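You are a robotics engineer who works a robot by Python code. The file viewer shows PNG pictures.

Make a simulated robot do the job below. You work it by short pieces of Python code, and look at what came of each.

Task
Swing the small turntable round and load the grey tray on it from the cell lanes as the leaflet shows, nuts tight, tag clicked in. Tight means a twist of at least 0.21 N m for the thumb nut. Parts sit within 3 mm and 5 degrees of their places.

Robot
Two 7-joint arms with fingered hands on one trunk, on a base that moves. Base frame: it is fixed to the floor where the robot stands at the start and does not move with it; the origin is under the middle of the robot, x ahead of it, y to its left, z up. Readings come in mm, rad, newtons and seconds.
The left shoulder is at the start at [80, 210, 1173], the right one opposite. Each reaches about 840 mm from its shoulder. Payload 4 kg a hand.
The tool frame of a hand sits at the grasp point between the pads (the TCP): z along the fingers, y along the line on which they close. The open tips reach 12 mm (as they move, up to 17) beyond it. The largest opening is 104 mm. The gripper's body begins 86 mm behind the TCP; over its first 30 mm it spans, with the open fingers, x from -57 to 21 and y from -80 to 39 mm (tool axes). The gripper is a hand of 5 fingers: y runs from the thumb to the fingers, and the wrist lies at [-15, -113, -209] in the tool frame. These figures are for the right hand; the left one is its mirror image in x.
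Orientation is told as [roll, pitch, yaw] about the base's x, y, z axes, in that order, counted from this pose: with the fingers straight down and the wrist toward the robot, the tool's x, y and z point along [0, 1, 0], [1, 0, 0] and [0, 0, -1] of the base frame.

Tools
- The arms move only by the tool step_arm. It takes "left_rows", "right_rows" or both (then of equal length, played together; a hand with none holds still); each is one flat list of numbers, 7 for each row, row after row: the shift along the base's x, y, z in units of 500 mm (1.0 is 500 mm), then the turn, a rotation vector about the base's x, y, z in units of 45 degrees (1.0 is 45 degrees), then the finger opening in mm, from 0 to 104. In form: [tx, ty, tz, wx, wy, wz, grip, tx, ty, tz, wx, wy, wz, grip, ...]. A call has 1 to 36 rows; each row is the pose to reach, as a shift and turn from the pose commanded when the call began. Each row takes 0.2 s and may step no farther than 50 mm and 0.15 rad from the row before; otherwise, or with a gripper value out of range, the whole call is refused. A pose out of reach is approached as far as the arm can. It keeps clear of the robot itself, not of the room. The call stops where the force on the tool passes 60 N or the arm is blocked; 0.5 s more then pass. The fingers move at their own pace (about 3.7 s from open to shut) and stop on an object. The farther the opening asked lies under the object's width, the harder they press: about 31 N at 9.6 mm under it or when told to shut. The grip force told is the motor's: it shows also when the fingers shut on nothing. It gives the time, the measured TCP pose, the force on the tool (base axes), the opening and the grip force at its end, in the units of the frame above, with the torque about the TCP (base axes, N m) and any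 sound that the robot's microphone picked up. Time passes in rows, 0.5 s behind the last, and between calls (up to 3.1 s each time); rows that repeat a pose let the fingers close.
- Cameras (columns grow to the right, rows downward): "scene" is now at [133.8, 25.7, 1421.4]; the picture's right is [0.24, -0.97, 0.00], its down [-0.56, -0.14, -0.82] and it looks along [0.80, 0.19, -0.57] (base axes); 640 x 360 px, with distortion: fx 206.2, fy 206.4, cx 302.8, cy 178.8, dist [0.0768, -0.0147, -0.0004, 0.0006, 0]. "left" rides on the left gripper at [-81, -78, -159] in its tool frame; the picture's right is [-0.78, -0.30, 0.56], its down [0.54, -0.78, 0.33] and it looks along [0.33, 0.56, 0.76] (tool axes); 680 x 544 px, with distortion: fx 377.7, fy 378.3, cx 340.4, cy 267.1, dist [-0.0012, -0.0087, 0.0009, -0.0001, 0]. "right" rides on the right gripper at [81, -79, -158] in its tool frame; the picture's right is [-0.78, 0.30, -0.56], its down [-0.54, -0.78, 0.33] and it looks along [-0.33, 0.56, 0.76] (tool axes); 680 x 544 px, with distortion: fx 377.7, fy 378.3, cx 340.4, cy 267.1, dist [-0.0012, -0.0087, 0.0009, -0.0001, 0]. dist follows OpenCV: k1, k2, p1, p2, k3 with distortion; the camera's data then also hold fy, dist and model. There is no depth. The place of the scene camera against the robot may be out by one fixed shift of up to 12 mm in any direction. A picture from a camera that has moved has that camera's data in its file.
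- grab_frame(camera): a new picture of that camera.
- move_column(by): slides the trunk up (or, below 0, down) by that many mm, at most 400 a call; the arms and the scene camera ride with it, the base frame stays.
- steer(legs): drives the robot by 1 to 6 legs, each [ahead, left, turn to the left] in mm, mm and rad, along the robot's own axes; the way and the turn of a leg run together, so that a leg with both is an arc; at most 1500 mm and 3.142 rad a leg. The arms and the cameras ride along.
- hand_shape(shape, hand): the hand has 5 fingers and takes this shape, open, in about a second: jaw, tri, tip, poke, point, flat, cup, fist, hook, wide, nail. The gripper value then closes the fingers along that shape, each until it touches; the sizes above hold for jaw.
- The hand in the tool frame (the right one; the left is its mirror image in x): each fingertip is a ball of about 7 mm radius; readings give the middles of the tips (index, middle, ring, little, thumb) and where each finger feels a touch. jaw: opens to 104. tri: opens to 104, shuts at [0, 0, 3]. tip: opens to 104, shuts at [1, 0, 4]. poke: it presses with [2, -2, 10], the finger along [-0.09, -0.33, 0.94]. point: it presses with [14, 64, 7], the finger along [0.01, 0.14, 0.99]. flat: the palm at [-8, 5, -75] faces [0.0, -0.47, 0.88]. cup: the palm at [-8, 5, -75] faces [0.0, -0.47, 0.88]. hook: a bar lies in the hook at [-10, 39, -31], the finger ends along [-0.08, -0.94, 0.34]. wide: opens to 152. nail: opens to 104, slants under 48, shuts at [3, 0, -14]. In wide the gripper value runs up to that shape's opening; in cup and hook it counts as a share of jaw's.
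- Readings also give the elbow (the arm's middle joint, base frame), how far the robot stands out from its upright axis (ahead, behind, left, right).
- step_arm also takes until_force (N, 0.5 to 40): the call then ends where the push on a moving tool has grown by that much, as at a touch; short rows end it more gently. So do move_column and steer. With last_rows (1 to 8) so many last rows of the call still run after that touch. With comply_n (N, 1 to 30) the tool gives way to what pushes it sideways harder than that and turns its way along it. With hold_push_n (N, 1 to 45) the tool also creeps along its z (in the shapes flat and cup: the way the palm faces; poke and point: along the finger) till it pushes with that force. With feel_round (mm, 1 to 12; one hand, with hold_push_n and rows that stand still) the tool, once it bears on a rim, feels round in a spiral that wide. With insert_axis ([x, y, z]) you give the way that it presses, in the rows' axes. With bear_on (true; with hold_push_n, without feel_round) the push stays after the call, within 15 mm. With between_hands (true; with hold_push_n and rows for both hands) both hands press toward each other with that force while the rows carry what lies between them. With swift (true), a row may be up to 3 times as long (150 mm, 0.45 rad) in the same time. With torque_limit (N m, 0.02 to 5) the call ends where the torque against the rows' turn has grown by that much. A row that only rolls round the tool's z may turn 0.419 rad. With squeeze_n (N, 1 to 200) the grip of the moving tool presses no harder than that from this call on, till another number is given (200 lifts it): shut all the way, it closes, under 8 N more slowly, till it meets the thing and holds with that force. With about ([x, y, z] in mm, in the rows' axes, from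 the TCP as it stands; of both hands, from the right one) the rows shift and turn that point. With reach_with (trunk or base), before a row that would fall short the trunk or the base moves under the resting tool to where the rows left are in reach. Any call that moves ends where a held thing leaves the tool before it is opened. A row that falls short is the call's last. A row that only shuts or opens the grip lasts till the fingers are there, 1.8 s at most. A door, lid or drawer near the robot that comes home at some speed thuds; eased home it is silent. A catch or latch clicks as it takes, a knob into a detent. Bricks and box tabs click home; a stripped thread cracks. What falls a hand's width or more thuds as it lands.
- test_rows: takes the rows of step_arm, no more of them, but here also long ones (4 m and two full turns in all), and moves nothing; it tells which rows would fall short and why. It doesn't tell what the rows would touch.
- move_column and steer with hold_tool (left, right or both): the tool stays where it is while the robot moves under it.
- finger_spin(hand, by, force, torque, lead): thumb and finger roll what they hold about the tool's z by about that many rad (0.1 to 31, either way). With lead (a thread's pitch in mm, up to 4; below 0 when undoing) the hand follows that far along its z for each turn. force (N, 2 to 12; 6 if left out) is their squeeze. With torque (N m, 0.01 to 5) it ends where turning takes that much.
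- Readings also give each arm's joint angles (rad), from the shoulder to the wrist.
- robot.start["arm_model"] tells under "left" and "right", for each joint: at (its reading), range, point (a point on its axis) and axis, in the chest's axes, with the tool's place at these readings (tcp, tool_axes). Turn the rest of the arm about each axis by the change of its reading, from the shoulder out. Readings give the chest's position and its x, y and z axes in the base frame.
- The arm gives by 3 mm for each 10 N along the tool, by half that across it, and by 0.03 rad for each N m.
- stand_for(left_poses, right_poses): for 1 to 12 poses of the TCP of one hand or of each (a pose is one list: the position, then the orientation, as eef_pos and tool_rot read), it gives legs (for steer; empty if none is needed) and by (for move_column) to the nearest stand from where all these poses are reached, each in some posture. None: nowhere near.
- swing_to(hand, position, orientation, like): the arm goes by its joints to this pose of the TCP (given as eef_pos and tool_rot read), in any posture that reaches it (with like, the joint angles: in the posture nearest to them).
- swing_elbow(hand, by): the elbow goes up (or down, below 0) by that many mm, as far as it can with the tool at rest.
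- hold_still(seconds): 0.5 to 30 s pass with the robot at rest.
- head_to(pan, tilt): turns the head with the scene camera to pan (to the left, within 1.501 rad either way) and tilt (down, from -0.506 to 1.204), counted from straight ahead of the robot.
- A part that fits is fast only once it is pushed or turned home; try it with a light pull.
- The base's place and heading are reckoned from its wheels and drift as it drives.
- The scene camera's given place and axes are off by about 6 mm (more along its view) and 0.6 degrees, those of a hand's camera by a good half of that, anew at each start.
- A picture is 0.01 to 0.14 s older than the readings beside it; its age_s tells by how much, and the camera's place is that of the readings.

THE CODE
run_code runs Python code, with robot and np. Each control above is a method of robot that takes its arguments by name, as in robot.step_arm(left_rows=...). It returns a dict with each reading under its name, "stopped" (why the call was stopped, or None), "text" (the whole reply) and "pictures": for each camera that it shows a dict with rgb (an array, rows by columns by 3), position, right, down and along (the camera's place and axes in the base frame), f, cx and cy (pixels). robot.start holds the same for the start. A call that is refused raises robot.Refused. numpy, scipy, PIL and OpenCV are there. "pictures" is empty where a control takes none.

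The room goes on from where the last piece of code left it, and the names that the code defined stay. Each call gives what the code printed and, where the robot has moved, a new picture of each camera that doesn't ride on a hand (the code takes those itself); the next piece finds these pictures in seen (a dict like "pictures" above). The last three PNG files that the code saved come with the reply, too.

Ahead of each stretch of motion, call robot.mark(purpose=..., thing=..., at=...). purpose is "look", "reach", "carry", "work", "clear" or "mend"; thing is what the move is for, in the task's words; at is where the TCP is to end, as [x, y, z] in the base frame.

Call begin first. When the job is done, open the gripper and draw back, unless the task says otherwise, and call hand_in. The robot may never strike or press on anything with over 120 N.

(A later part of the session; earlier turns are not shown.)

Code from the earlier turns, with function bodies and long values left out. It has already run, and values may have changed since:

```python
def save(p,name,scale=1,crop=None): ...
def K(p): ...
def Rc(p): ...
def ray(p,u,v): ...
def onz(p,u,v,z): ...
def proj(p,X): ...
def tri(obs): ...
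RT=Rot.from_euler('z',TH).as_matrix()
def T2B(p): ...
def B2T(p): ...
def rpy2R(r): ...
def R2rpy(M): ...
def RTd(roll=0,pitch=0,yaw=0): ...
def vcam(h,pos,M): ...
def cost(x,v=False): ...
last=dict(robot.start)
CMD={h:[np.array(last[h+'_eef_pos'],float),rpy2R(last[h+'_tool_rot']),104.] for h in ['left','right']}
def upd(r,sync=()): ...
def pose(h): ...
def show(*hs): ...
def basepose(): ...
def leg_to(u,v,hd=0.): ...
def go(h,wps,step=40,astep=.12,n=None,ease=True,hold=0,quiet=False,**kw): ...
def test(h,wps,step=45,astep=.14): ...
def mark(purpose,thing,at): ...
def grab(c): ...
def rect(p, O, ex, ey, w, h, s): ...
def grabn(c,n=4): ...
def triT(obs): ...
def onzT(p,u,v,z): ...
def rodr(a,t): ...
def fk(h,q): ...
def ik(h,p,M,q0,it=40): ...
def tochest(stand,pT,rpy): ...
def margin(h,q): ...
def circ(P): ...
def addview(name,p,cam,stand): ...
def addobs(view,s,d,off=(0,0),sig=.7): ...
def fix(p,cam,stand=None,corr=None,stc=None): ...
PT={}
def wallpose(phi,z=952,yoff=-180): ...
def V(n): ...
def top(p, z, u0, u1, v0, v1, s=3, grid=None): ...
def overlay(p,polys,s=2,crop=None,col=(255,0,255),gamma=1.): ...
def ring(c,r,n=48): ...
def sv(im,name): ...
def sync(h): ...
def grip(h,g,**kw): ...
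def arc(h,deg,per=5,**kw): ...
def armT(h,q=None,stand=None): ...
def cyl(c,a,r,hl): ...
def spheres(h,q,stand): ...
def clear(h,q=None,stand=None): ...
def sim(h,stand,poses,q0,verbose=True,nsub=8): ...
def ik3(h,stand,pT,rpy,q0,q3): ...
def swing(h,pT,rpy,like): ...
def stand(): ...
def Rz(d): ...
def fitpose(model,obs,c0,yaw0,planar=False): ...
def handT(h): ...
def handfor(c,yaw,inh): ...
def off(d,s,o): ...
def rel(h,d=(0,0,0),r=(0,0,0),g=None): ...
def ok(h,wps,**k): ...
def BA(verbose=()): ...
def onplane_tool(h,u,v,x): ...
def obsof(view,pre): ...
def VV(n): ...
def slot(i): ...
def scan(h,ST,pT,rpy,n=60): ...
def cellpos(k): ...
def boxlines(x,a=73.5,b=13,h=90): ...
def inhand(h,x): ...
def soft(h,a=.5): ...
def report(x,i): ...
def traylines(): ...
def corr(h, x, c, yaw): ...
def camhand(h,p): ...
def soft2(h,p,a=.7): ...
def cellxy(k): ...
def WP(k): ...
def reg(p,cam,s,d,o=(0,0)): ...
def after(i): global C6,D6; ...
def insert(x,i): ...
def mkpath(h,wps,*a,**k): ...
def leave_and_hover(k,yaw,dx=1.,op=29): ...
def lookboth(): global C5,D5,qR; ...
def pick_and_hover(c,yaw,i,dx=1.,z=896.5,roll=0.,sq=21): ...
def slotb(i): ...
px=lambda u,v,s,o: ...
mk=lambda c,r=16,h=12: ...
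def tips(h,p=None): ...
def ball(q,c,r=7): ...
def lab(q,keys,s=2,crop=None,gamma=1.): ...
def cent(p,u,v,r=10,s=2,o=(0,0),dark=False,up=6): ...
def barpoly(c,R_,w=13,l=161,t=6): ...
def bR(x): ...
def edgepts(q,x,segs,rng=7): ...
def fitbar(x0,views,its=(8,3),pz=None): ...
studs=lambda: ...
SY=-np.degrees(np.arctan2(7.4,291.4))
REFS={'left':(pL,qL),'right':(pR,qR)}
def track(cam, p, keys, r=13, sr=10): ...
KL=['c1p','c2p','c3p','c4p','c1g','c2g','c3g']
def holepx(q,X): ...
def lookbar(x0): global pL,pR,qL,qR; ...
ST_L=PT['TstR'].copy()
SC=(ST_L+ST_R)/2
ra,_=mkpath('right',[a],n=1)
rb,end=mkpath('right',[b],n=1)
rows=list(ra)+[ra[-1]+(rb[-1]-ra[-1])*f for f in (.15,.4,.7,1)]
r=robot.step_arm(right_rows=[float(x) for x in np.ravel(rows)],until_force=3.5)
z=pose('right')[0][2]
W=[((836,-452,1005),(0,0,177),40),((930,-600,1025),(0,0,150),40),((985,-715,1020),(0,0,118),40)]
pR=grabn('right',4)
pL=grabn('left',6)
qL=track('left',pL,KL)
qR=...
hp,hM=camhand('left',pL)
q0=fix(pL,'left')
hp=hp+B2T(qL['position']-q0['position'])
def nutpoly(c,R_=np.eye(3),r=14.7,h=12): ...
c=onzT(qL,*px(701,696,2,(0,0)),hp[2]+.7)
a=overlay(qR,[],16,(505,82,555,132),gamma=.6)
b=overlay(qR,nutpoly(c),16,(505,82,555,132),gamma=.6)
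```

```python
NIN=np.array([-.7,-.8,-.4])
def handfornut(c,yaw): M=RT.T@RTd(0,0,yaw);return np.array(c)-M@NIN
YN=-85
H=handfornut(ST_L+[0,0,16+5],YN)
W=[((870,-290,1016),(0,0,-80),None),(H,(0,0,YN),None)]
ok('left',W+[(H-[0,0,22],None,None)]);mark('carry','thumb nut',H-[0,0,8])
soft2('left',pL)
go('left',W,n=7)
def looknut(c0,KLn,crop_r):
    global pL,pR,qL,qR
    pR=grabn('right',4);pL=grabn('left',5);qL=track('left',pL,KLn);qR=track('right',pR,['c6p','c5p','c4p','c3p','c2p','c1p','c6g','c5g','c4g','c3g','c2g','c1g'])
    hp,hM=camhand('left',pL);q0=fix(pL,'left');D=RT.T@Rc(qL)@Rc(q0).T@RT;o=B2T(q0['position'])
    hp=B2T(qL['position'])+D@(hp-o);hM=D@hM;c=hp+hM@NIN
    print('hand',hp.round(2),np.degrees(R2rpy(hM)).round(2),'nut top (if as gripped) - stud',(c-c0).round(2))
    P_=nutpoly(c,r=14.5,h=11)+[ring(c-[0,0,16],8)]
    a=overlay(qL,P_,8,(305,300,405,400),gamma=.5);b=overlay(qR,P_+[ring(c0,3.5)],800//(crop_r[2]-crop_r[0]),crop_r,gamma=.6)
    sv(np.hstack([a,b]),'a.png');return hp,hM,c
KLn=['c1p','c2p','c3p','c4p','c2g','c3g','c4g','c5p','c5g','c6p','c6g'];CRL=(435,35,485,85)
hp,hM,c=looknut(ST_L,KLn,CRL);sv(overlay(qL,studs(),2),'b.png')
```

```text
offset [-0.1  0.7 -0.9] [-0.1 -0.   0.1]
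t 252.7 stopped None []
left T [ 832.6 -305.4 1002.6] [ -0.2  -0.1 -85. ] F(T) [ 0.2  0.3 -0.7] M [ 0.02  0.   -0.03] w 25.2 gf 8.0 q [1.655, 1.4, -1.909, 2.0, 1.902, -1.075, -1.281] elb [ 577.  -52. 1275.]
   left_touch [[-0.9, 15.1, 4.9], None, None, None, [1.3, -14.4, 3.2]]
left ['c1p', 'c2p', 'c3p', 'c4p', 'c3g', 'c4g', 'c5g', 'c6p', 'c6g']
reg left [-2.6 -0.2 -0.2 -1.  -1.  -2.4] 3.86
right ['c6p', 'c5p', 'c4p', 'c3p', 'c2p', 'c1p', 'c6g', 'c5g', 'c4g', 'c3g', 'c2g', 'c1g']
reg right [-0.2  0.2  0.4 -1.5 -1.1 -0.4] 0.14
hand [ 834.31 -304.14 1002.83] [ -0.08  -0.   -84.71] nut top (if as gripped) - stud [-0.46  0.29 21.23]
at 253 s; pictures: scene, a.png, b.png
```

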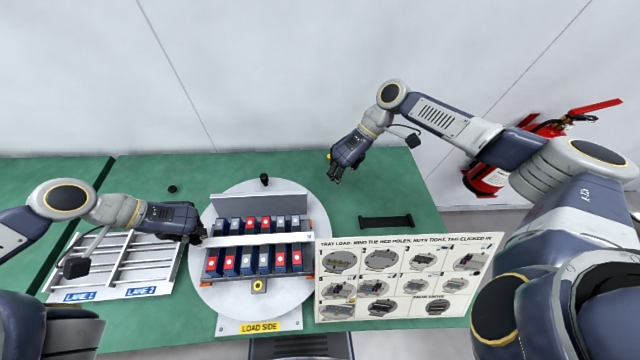

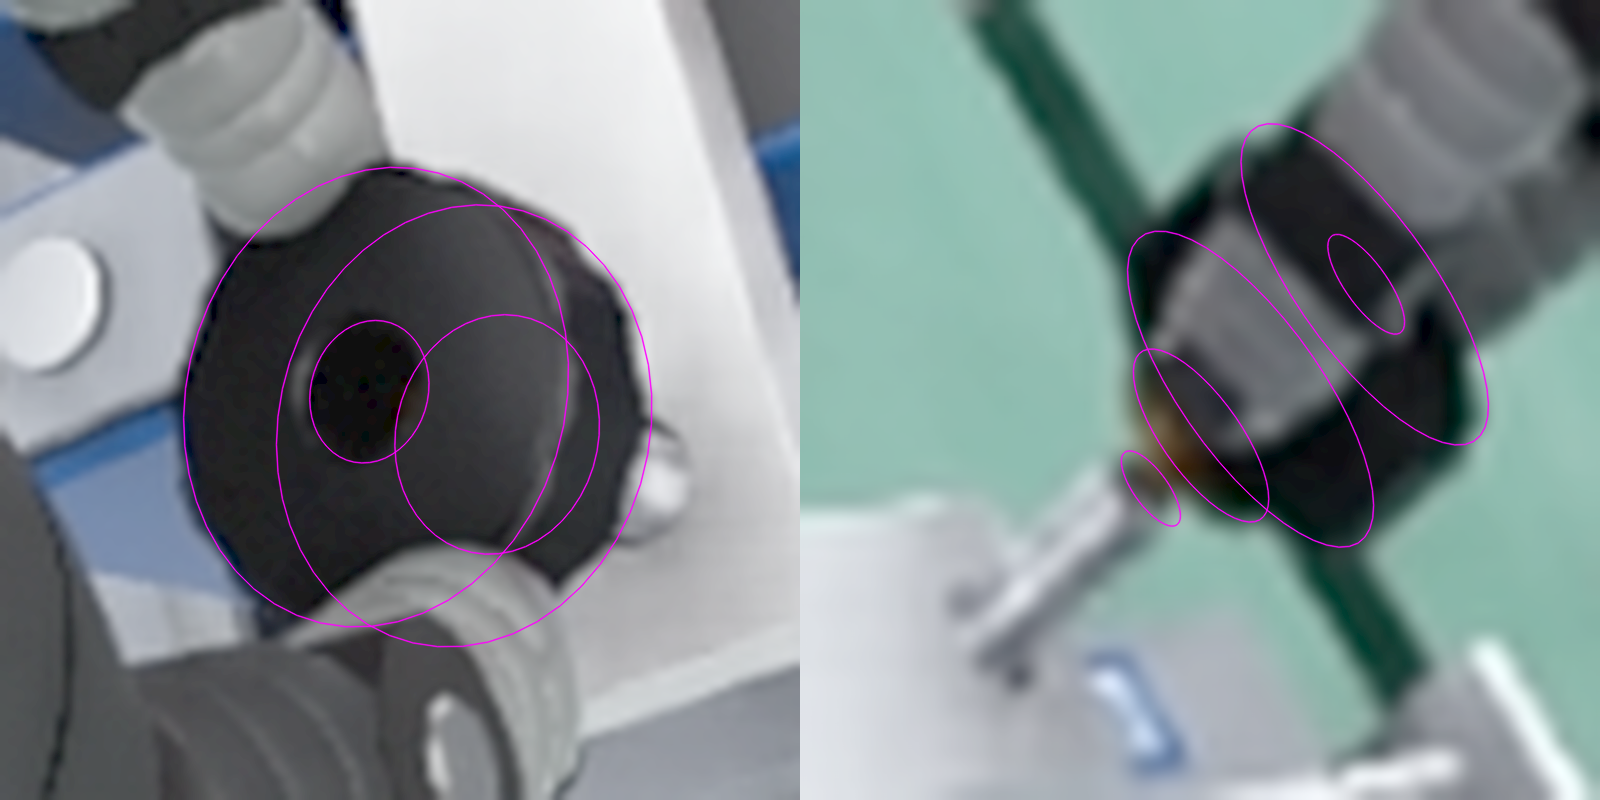

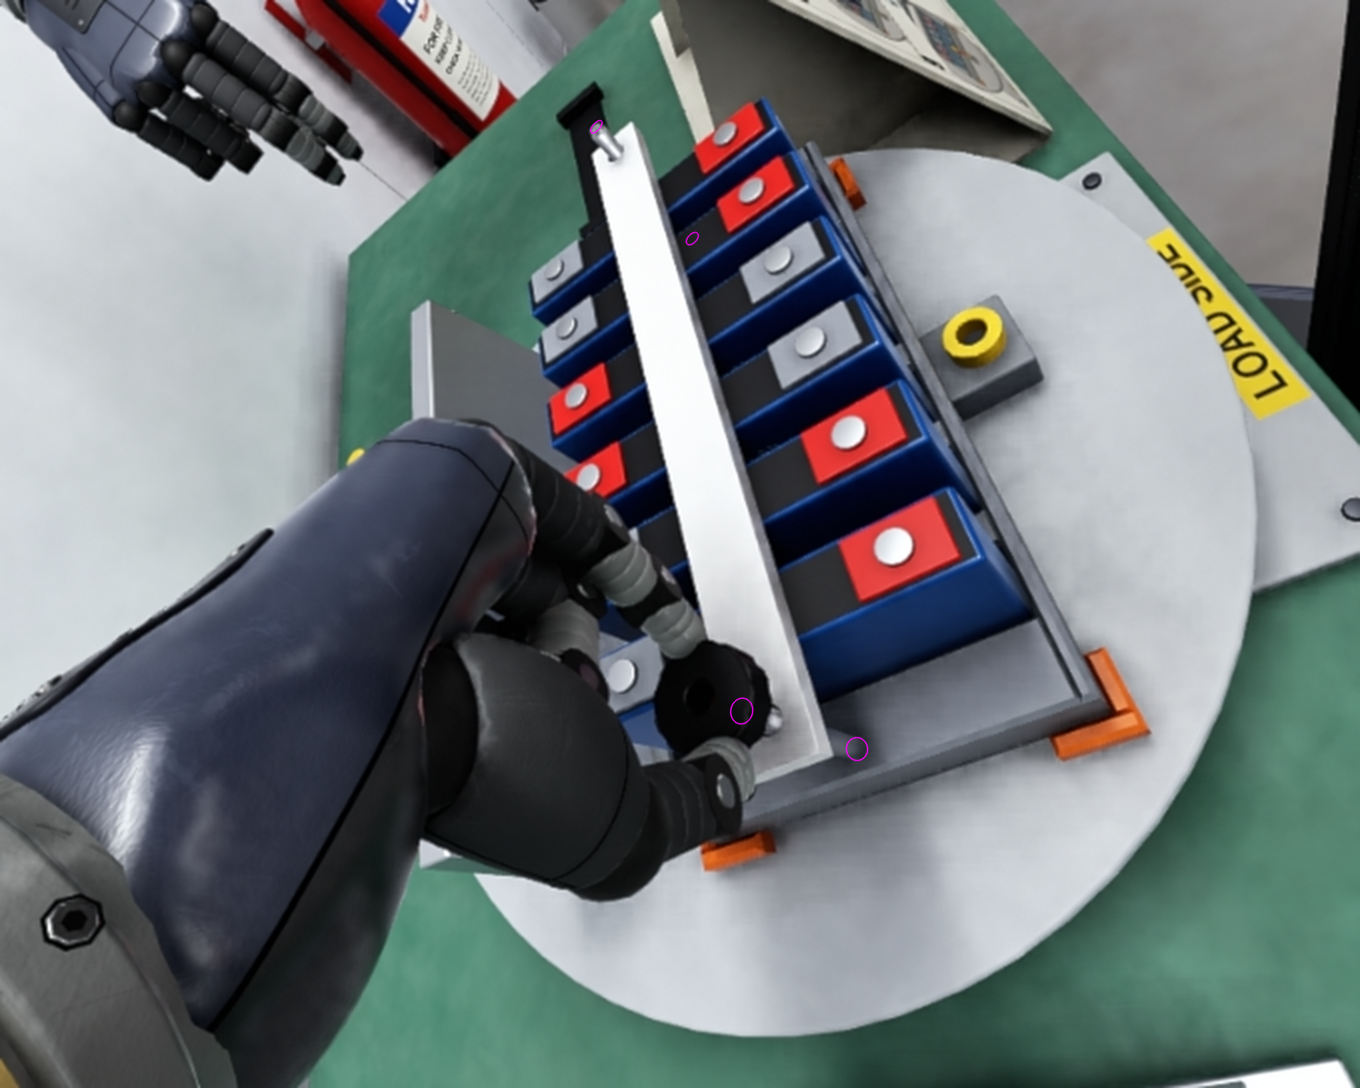

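```python
dL=dict(c1p=(893,545),c2p=(848,431),c3p=(811,340),c4p=(778,258),c5p=(750,189),c6p=(724,131),c1g=(621,675),c3g=(587,475),c4g=(575,395),c5g=(565,326),c6g=(554,267),TstL=(598,132))
addview('L4f',pL,'left',4);addobs('L4f',2,dict(dL,Tsock=(970,332),scL=(1353,509),scR=(1092,180)),sig=.45)
qL=reg(pL,'left',2,dL);REFS['left']=(pL,qL)
print({k:((proj(qL,T2B(PT[k][None]))[0]+.5)*2-.5-v).round(1).tolist() for k,v in dL.items()})
KLn=['c1p','c2p','c3p','c4p','c4g','c5p','c5g','c6p','c6g']
hp,hM,c=looknut(ST_L,KLn,CRL)
sv(overlay(qL,[ring(ST_L-[0,0,z],4) for z in (0,16.5,40,84)]+[ring(c,4.5)],8,(320,310,450,400),gamma=.6),'b.png')
```

```text
reg left [-1.8 -0.1  0.7  1.  -4.  -2.7] 1.12
{'c1p': [-0.0, 0.2], 'c2p': [-0.1, 0.6], 'c3p': [-1.7, -0.4], 'c4p': [-0.6, -0.9], 'c5p': [0.9, 0.2], 'c6p': [0.6, 1.5], 'c1g': [0.8, -0.9], 'c3g': [0.8, 1.8], 'c4g': [-0.0, -0.6], 'c5g': [0.1, -0.4], 'c6g': [-0.4, 1.4], 'TstL': [-1.6, -5.0]}
left ['c1p', 'c2p', 'c3p', 'c4p', 'c4g', 'c5p', 'c5g', 'c6p', 'c6g']
reg left [-2.2 -0.3  0.3 -0.1 -3.3 -1.7] 0.15
right ['c6p', 'c5p', 'c4p', 'c3p', 'c2p', 'c1p', 'c6g', 'c5g', 'c4g', 'c3g', 'c2g', 'c1g']
reg right [-0.2  0.2  0.4 -1.5 -1.1 -0.4] 0.14
hand [ 834.39 -304.64 1002.46] [  0.03  -0.1  -84.72] nut top (if as gripped) - stud [-0.38 -0.2  20.86]
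at 253 s; pictures: a.png, b.png
```

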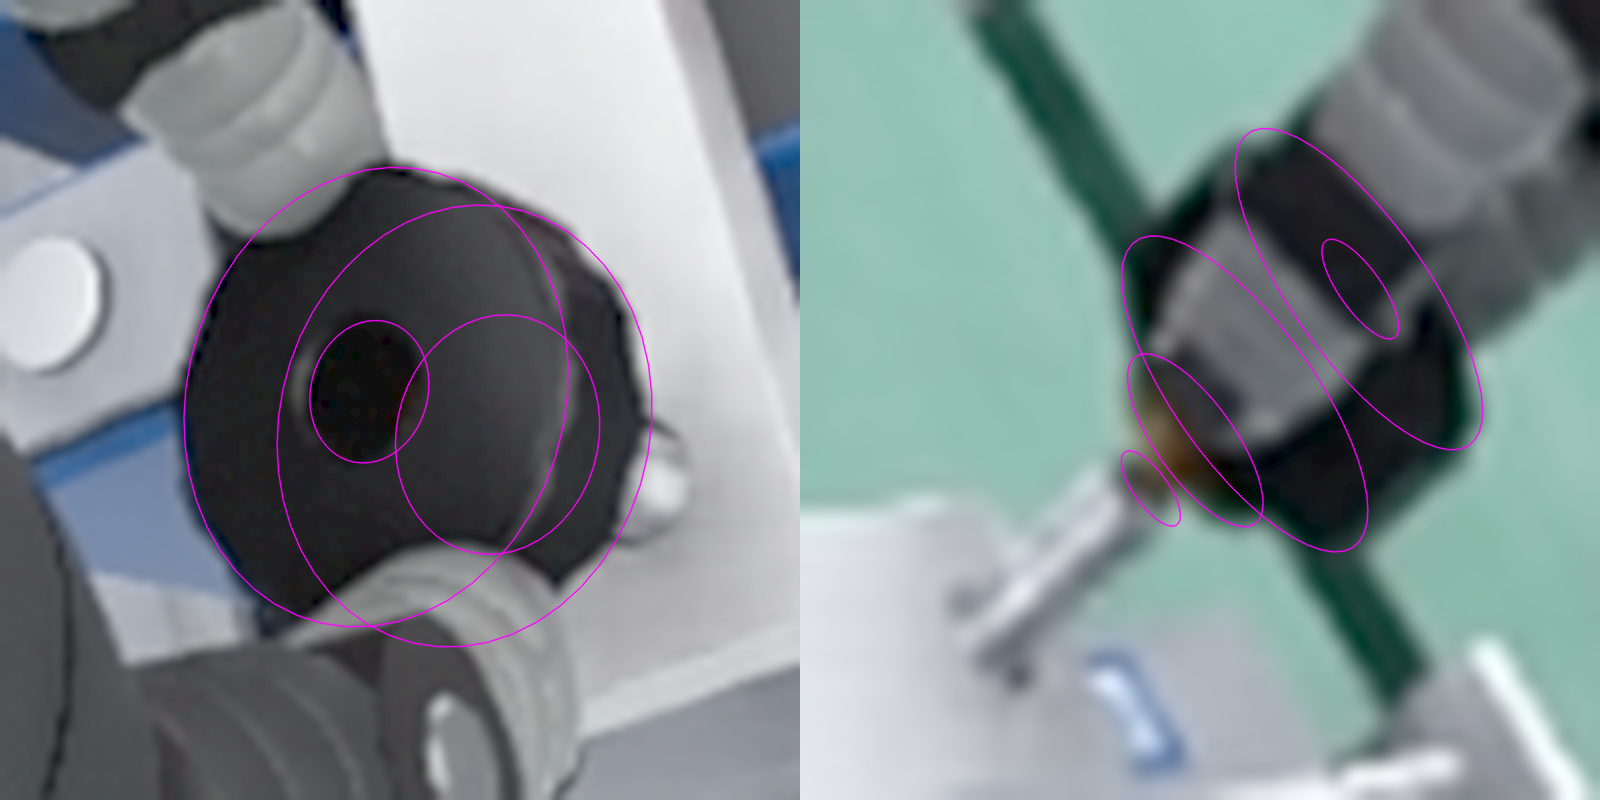

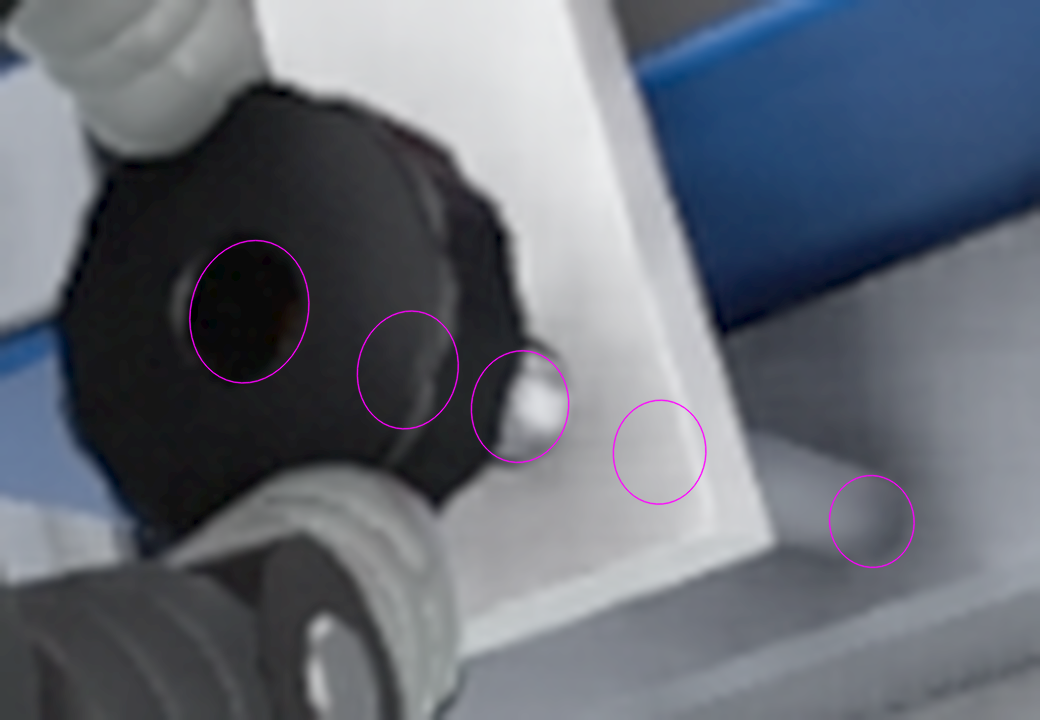

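```python
go('left',[rel('left',(0.1,0,-12))],n=8,until_force=2.5)
hp,hM,c=looknut(ST_L,KLn,CRL);print(last['text'])
```

```text
t 254.9 stopped None []
left T [ 834.  -304.4  990.6] [ -0.1  -0.1 -84.8] F(T) [-0.1  1.2 -0.4] M [-0.02 -0.04  0.01] w 25.2 gf 8.1 q [1.653, 1.374, -1.939, 1.979, 1.876, -1.061, -1.297] elb [ 576.  -53. 1265.]
   left_touch [[-0.9, 15.5, 4.3], None, None, None, [1.8, -14.3, 2.8]]
left ['c1p', 'c2p', 'c3p', 'c4p', 'c4g', 'c5p', 'c5g', 'c6p', 'c6g']
reg left [ 0.4  0.5 -0.3 -0.2 -1.  -0.4] 0.25
right ['c6p', 'c5p', 'c4p', 'c3p', 'c2p', 'c1p', 'c6g', 'c5g', 'c4g', 'c3g', 'c2g', 'c1g']
reg right [ 0.1  0.3  0.5 -1.5 -0.9 -0.7] 0.18
hand [ 834.47 -304.58  990.29] [ -0.01  -0.03 -84.79] nut top (if as gripped) - stud [-0.3  -0.15  8.69]
t: 254.9
left_eef_pos: [886.6, -47.3, 990.6]
left_tool_rot: [-0.001, -0.002, -1.184]
left_wrist_force: [-0.4, 1.1, -0.4]
left_ft_torque: [-0.01, -0.04, 0.01]
left_width: 25.2
left_grip_force: 8.1
left_shape: tip
left_fingertips: [[-0.3, 18.6, 3.5], [9.3, -3.7, -58.1], [24.5, -5.0, -64.8], [36.3, -5.0, -71.5], [0.9, -18.7, 3.7]]
left_touch: [[-0.9, 15.5, 4.3], -, -, -, [1.8, -14.3, 2.8]]
left_joint angles: [1.653, 1.374, -1.939, 1.979, 1.876, -1.061, -1.297]
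left_elbow: [566.3, 118.1, 1264.8]
right_eef_pos: [1151.6, -396.9, 1020.0]
right_tool_rot: [-0.004, -0.001, 2.361]
right_wrist_force: [0.0, 0.2, -0.5]
right_ft_torque: [0.0, -0.01, 0.0]
right_width: 37.8
right_grip_force: 0.1
right_shape: tri
right_fingertips: [[9.8, 27.4, 4.2], [-9.5, 26.3, 4.1], [-25.3, -7.1, -55.0], [-35.6, -8.2, -61.8], [0.2, -27.7, 2.3]]
right_joint angles: [0.73, 1.344, -1.595, 1.283, 2.007, -1.468, -1.588]
right_elbow: [1052.1, -701.2, 1252.5]
left joints allow a turn about the tool's z of: [2.967, -0.873]
trunk travel left (down, up): [-695.0, 145.0]
robot x, y, heading: [665.7, -375.4, 0.271]
stands out: [584.0, 270.0, 571.0, 487.0]
chest position: [669.7, -373.0, 1319.4]
chest axes: [[0.9632, 0.2686, -0.0021], [-0.2686, 0.9632, -0.0005], [0.0019, 0.001, 1.0]]
head pan, tilt: [-0.051, 0.977]
at 255 s; pictures: scene, a.png
```

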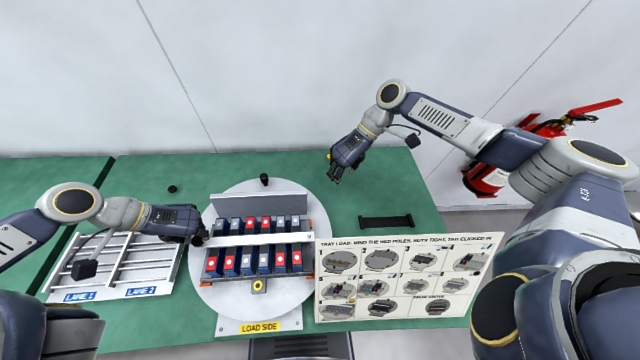

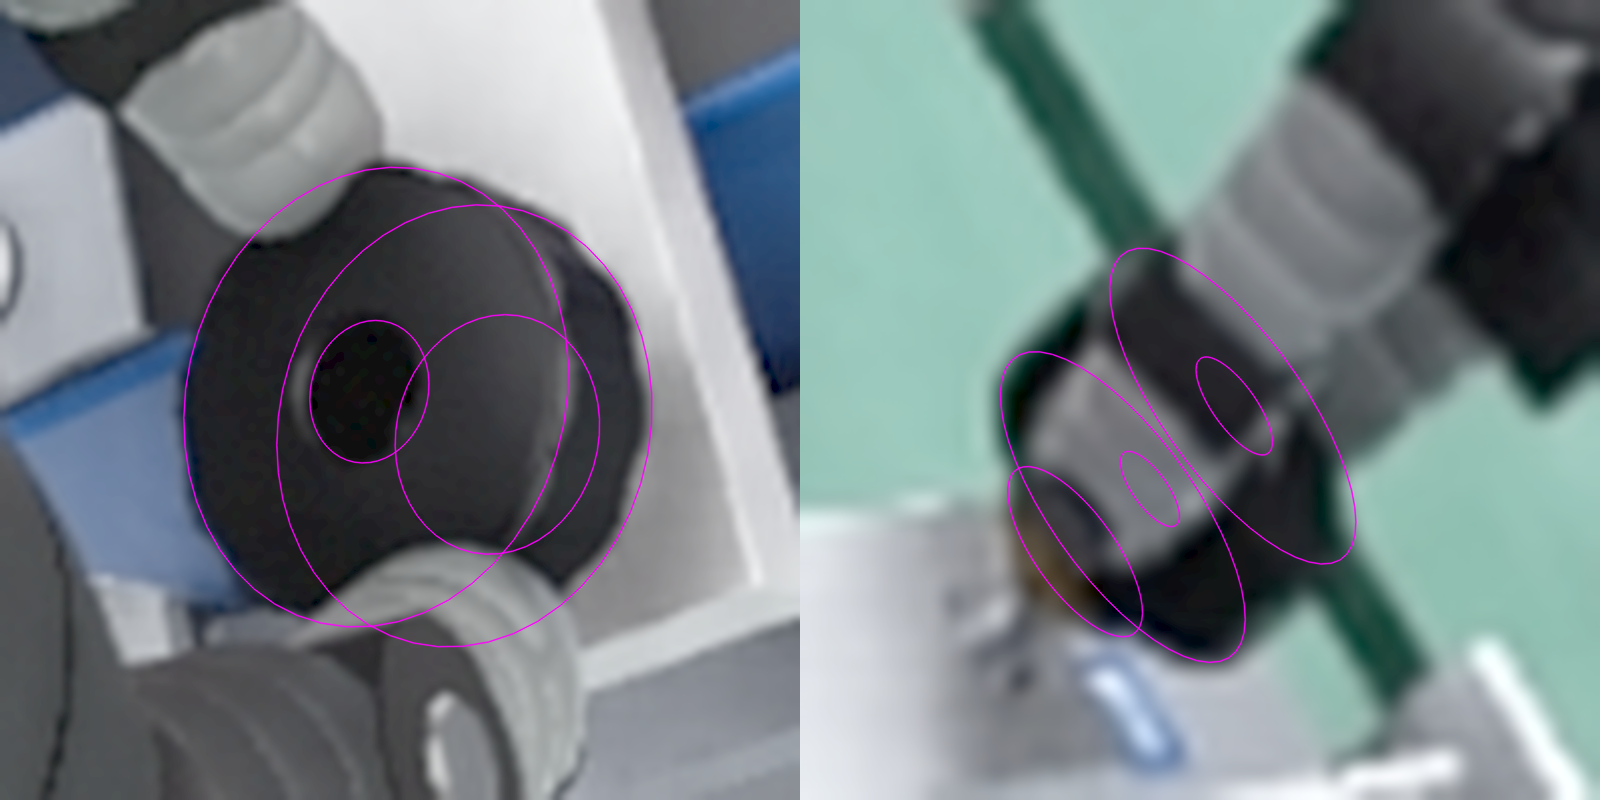

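```python
go('left',[rel('left',(0,0,-9))],n=8,until_force=2.5)
hp,hM,c=looknut(ST_L,KLn,CRL);print(last['left_fingertips'])
```

```text
t 256.5 stopped stopped in row 6 (left hand): the force on the tool changed by as much as was asked; the commanded pose now lies on the row's line, as far along as the tool got []
left T [ 833.1 -304.6  987.9] [ -0.1  -0.1 -84.8] F(T) [-0.   2.7 -1.5] M [ 0.02 -0.02 -0.02] w 25.2 gf 7.6 q [1.653, 1.367, -1.946, 1.976, 1.869, -1.059, -1.3] elb [ 576.  -52. 1265.]
   left_touch [[-0.9, 15.0, 3.6], None, None, None, [1.2, -14.4, 3.6]]
left ['c1p', 'c2p', 'c3p', 'c4p', 'c4g', 'c5p', 'c5g', 'c6p', 'c6g']
reg left [-0.4 -0.7 -0.1  1.1 -1.2 -0.4] 0.14
right ['c6p', 'c5p', 'c4p', 'c3p', 'c2p', 'c1p', 'c6g', 'c5g', 'c4g', 'c3g', 'c2g', 'c1g']
reg right [-0.2 -0.3 -0.2  1.1 -0.4 -0.3] 0.15
hand [ 834.21 -304.48  986.44] [ -0.03  -0.18 -84.8 ] nut top (if as gripped) - stud [-0.56 -0.05  4.84]
[[-0.3, 18.6, 3.5], [9.3, -3.7, -58.1], [24.5, -5.0, -64.8], [36.3, -5.0, -71.5], [0.9, -18.7, 3.7]]
at 256 s; pictures: scene, a.png
```

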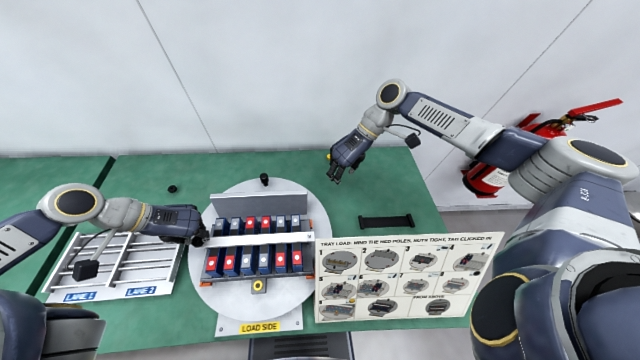

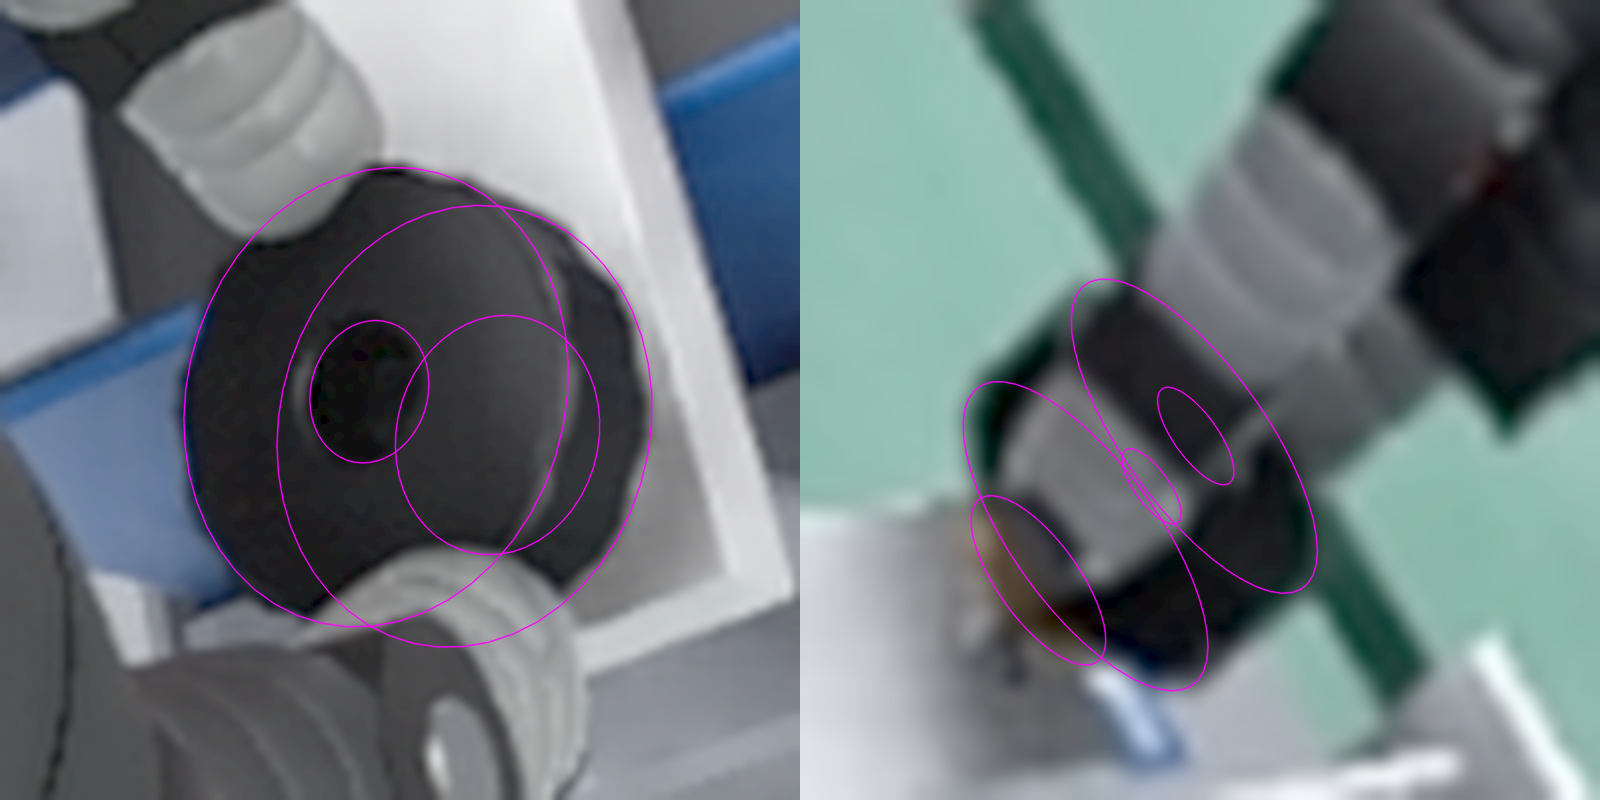

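```python
mark('work','thumb nut',(834.3,-304.3,981.5))
r=robot.finger_spin(hand='left',by=9.4,lead=1.25,torque=.12);upd(r,sync=['left']);print(r['text'])
hp,hM,c=looknut(ST_L,KLn,CRL)
```

```text
t: 288.6
left_eef_pos: [886.6, -47.0, 985.2]
left_tool_rot: [-0.001, -0.002, -1.184]
left_wrist_force: [-0.3, -0.7, 1.0]
left_ft_torque: [0.0, 0.0, 0.01]
left_width: 33.9
left_grip_force: 0.1
left_shape: tip
left_fingertips: [[-0.4, 23.6, 3.6], [7.0, -2.8, -52.0], [24.9, -5.6, -58.5], [37.1, -7.2, -65.0], [-0.2, -23.9, 2.6]]
left_joint angles: [1.651, 1.361, -1.95, 1.97, 1.864, -1.056, -1.302]
left_elbow: [568.2, 120.5, 1262.7]
right_eef_pos: [1153.2, -395.8, 1020.8]
right_tool_rot: [-0.004, -0.001, 2.361]
right_wrist_force: [0.1, -0.6, -0.1]
right_ft_torque: [-0.01, 0.01, 0.0]
right_width: 37.8
right_grip_force: 0.0
right_shape: tri
right_fingertips: [[9.8, 27.4, 4.2], [-9.5, 26.3, 4.1], [-25.3, -7.1, -55.0], [-35.6, -8.2, -61.8], [0.2, -27.7, 2.3]]
right_joint angles: [0.73, 1.344, -1.595, 1.283, 2.007, -1.468, -1.588]
right_elbow: [1052.1, -701.2, 1252.5]
trunk travel left (down, up): [-695.0, 145.0]
robot x, y, heading: [665.7, -375.4, 0.271]
stands out: [584.0, 270.0, 571.0, 487.0]
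chest position: [669.8, -373.0, 1319.4]
chest axes: [[0.9633, 0.2686, -0.0021], [-0.2686, 0.9633, -0.0004], [0.0019, 0.001, 1.0]]
head pan, tilt: [-0.051, 0.977]
fingers rolled: 9.39
strokes: 16
left ['c1p', 'c2p', 'c3p', 'c4p', 'c4g', 'c5p', 'c5g', 'c6p', 'c6g']
reg left [ 0.8 -0.7  0.2 -0.7 -0.7 -2.5] 0.32
right ['c6p', 'c5p', 'c4p', 'c3p', 'c2p', 'c1p', 'c6g', 'c5g', 'c4g', 'c3g', 'c2g', 'c1g']
reg right [-0.1 -0.3 -0.1  1.4 -0.6 -0.8] 0.16
hand [ 834.86 -304.65  984.93] [ -0.08  -0.11 -84.77] nut top (if as gripped) - stud [ 0.09 -0.21  3.33]
at 289 s; pictures: scene, a.png
```

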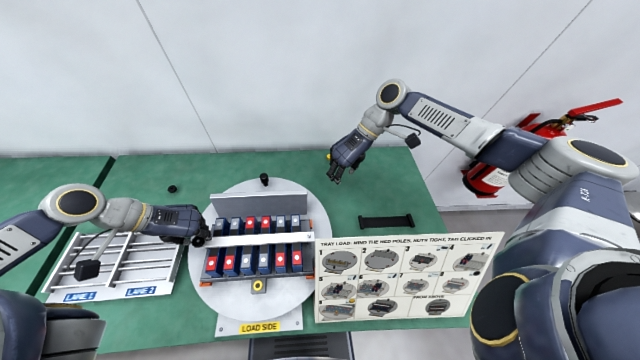

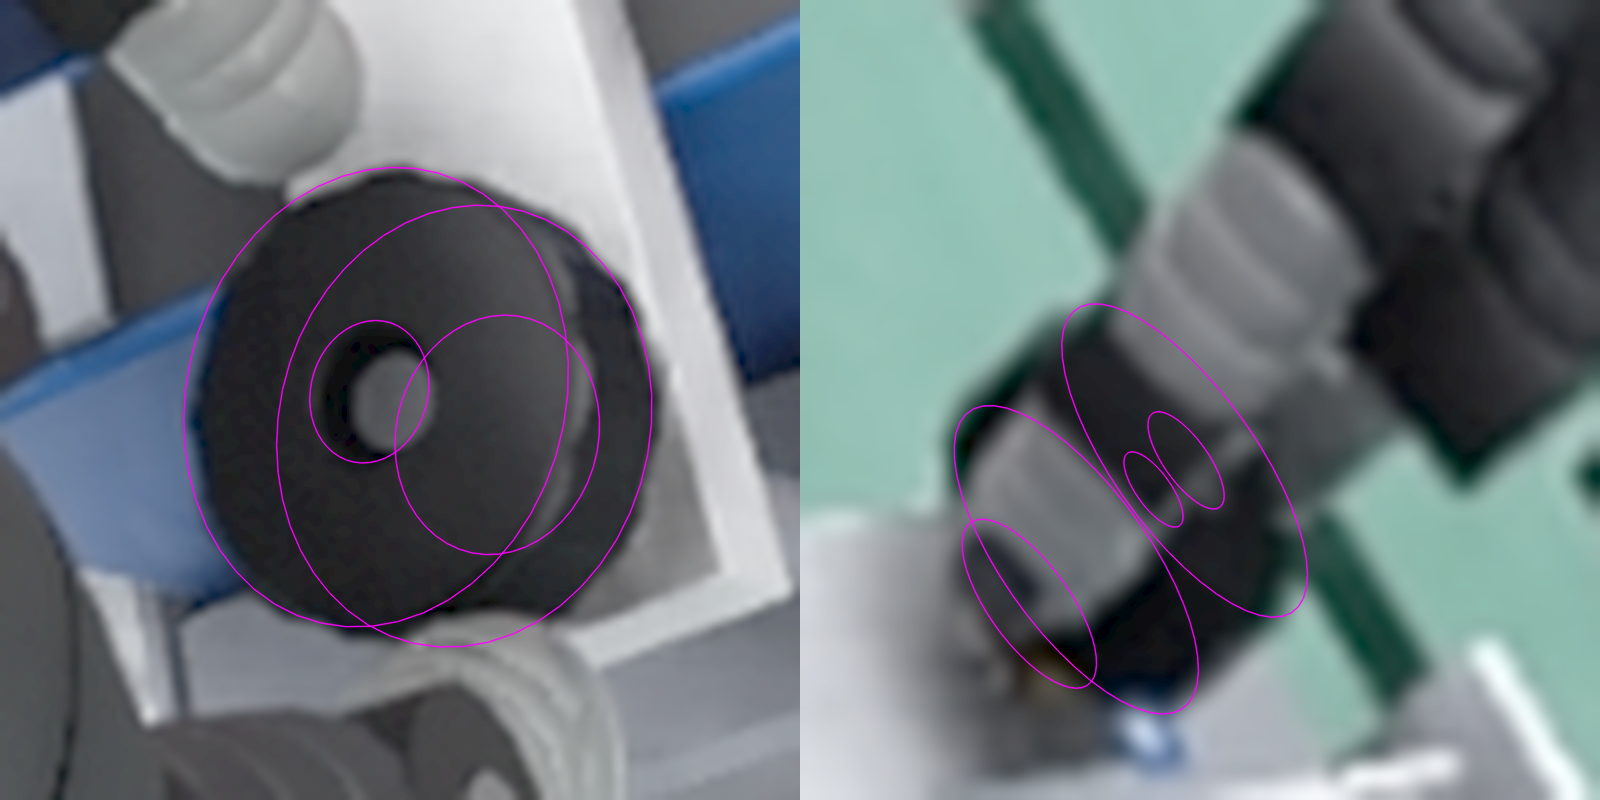

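```python
pRb=pR;qRb=qR
r=robot.finger_spin(hand='left',by=12,lead=2.5,torque=.12);upd(r,sync=['left']);show('left');print(r['text'].split('head pan')[1], r['stopped'])
hp,hM,c=looknut(ST_L,KLn,CRL)
sv(np.hstack([overlay(qRb,[],10,(250,70,320,140)),overlay(qR,[],10,(250,70,320,140))]),'b.png')
```

```text
t 330.7 stopped None []
left T [ 833.7 -305.5  981.7] [ -0.1  -0.1 -84.8] F(T) [-0.8 -0.4  0.2] M [-0.    0.02  0.02] w 34.1 gf 0.0 q [1.651, 1.351, -1.96, 1.962, 1.855, -1.051, -1.309] elb [ 578.  -51. 1262.]
, tilt: [-0.051, 0.977]
fingers rolled: 11.956
strokes: 20 None
left ['c1p', 'c2p', 'c3p', 'c4p', 'c4g', 'c5p', 'c5g', 'c6p', 'c6g']
reg left [ 0.2  0.1 -0.  -0.8 -0.7 -1.1] 0.43
right ['c6p', 'c5p', 'c4p', 'c3p', 'c2p', 'c1p', 'c6g', 'c5g', 'c4g', 'c3g', 'c2g', 'c1g']
reg right [-0.  -0.3 -0.2  1.2 -0.2 -1.3] 0.32
hand [ 834.87 -304.57  980.11] [ -0.06  -0.07 -84.77] nut top (if as gripped) - stud [ 0.1  -0.14 -1.49]
at 331 s; pictures: scene, a.png, b.png
```

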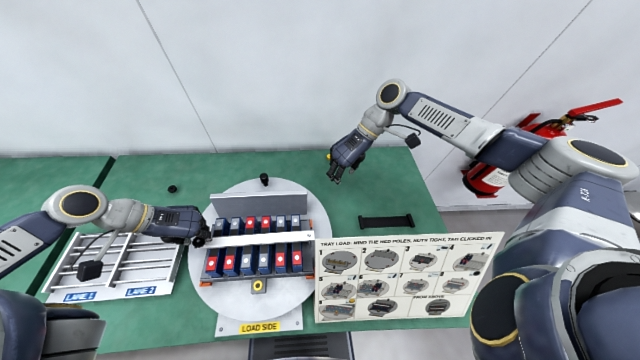

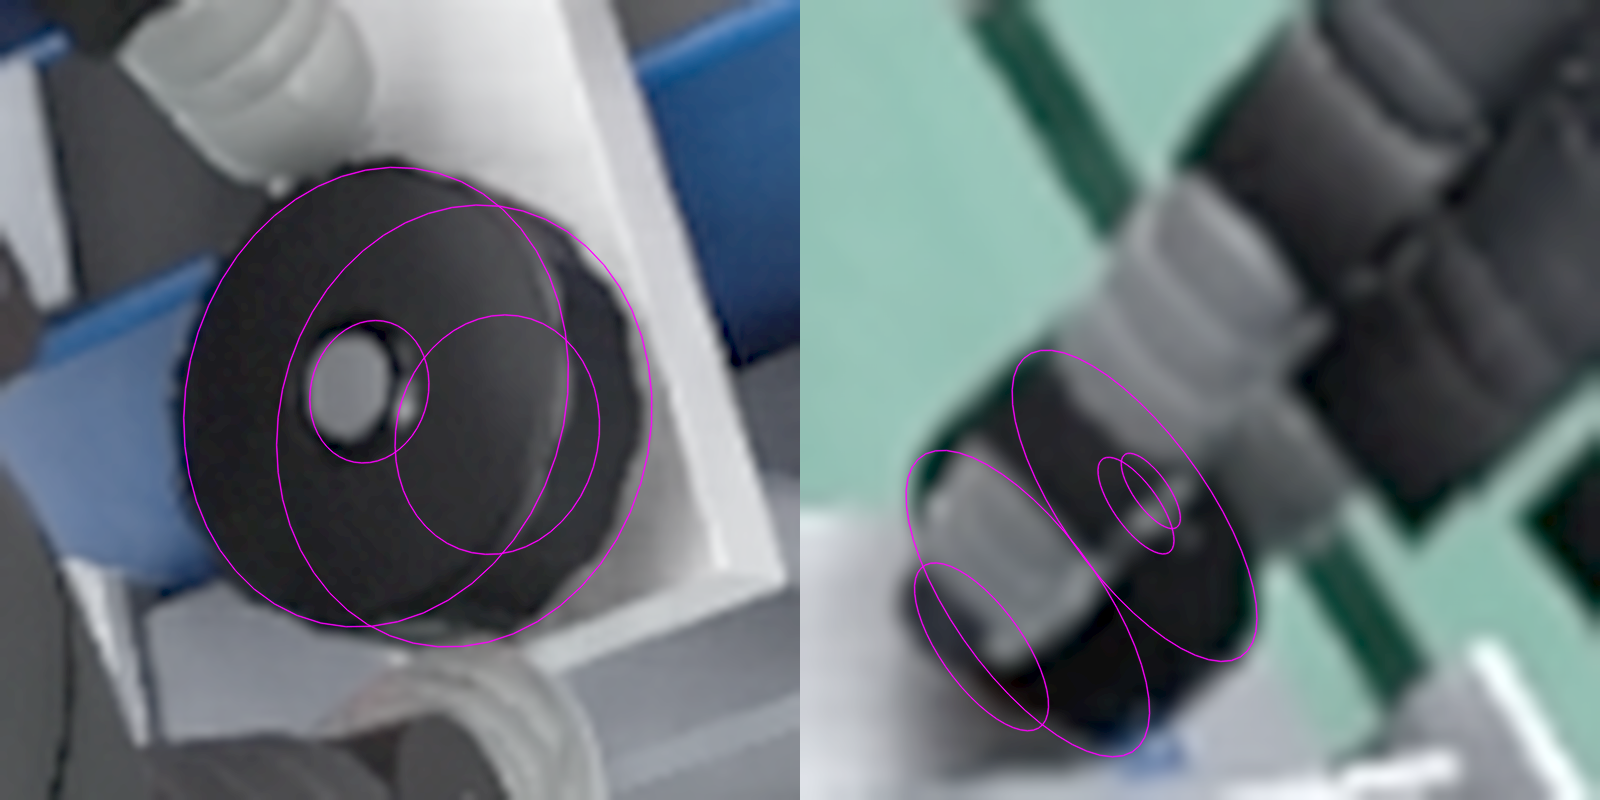

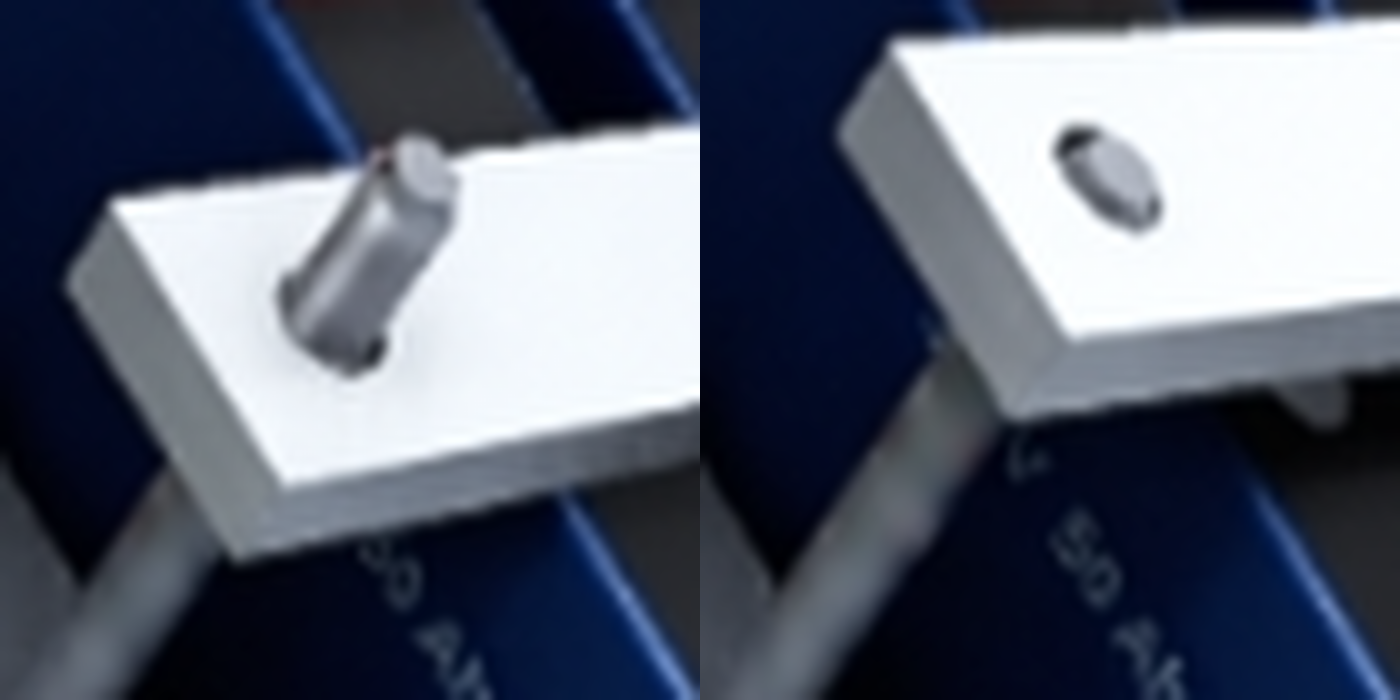

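```python
mark('mend','thumb nut',(834.3,-304.3,982))
r=robot.finger_spin(hand='left',by=-2.9,lead=-2.0);upd(r,sync=['left']);show('left');print(r['text'].split('head pan')[1], r['stopped'])
hp,hM,c=looknut(ST_L,KLn,CRL)
sv(np.hstack([overlay(qRb,[],10,(250,70,320,140)),overlay(qR,[],10,(250,70,320,140))]),'b.png')
```

```text
t 355.6 stopped None []
left T [ 834.4 -303.3  981.9] [  0.1   0.1 -99.1] F(T) [-0.3 -0.4 -0.3] M [0.01 0.02 0.01] w 29.2 gf 0.1 q [1.56, 1.314, -1.895, 1.892, 1.876, -1.232, -1.48] elb [ 609.  -52. 1250.]
, tilt: [-0.051, 0.977]
fingers rolled: -2.897
strokes: 3 None
left ['c1p', 'c2p', 'c3p', 'c4p', 'c5p', 'c5g', 'c6p', 'c6g']
reg left [-0.5 -0.2 -0.   0.5 -1.   0.4] 0.24
right ['c6p', 'c5p', 'c4p', 'c3p', 'c2p', 'c1p', 'c6g', 'c5g', 'c4g', 'c3g', 'c2g', 'c1g']
reg right [-0.6 -0.5 -0.4  0.6 -0.5  0.2] 0.19
hand [ 834.81 -304.45  981.61] [  0.11   0.09 -99.22] nut top (if as gripped) - stud [0.24 0.16 0.01]
at 356 s; pictures: scene, a.png, b.png
```

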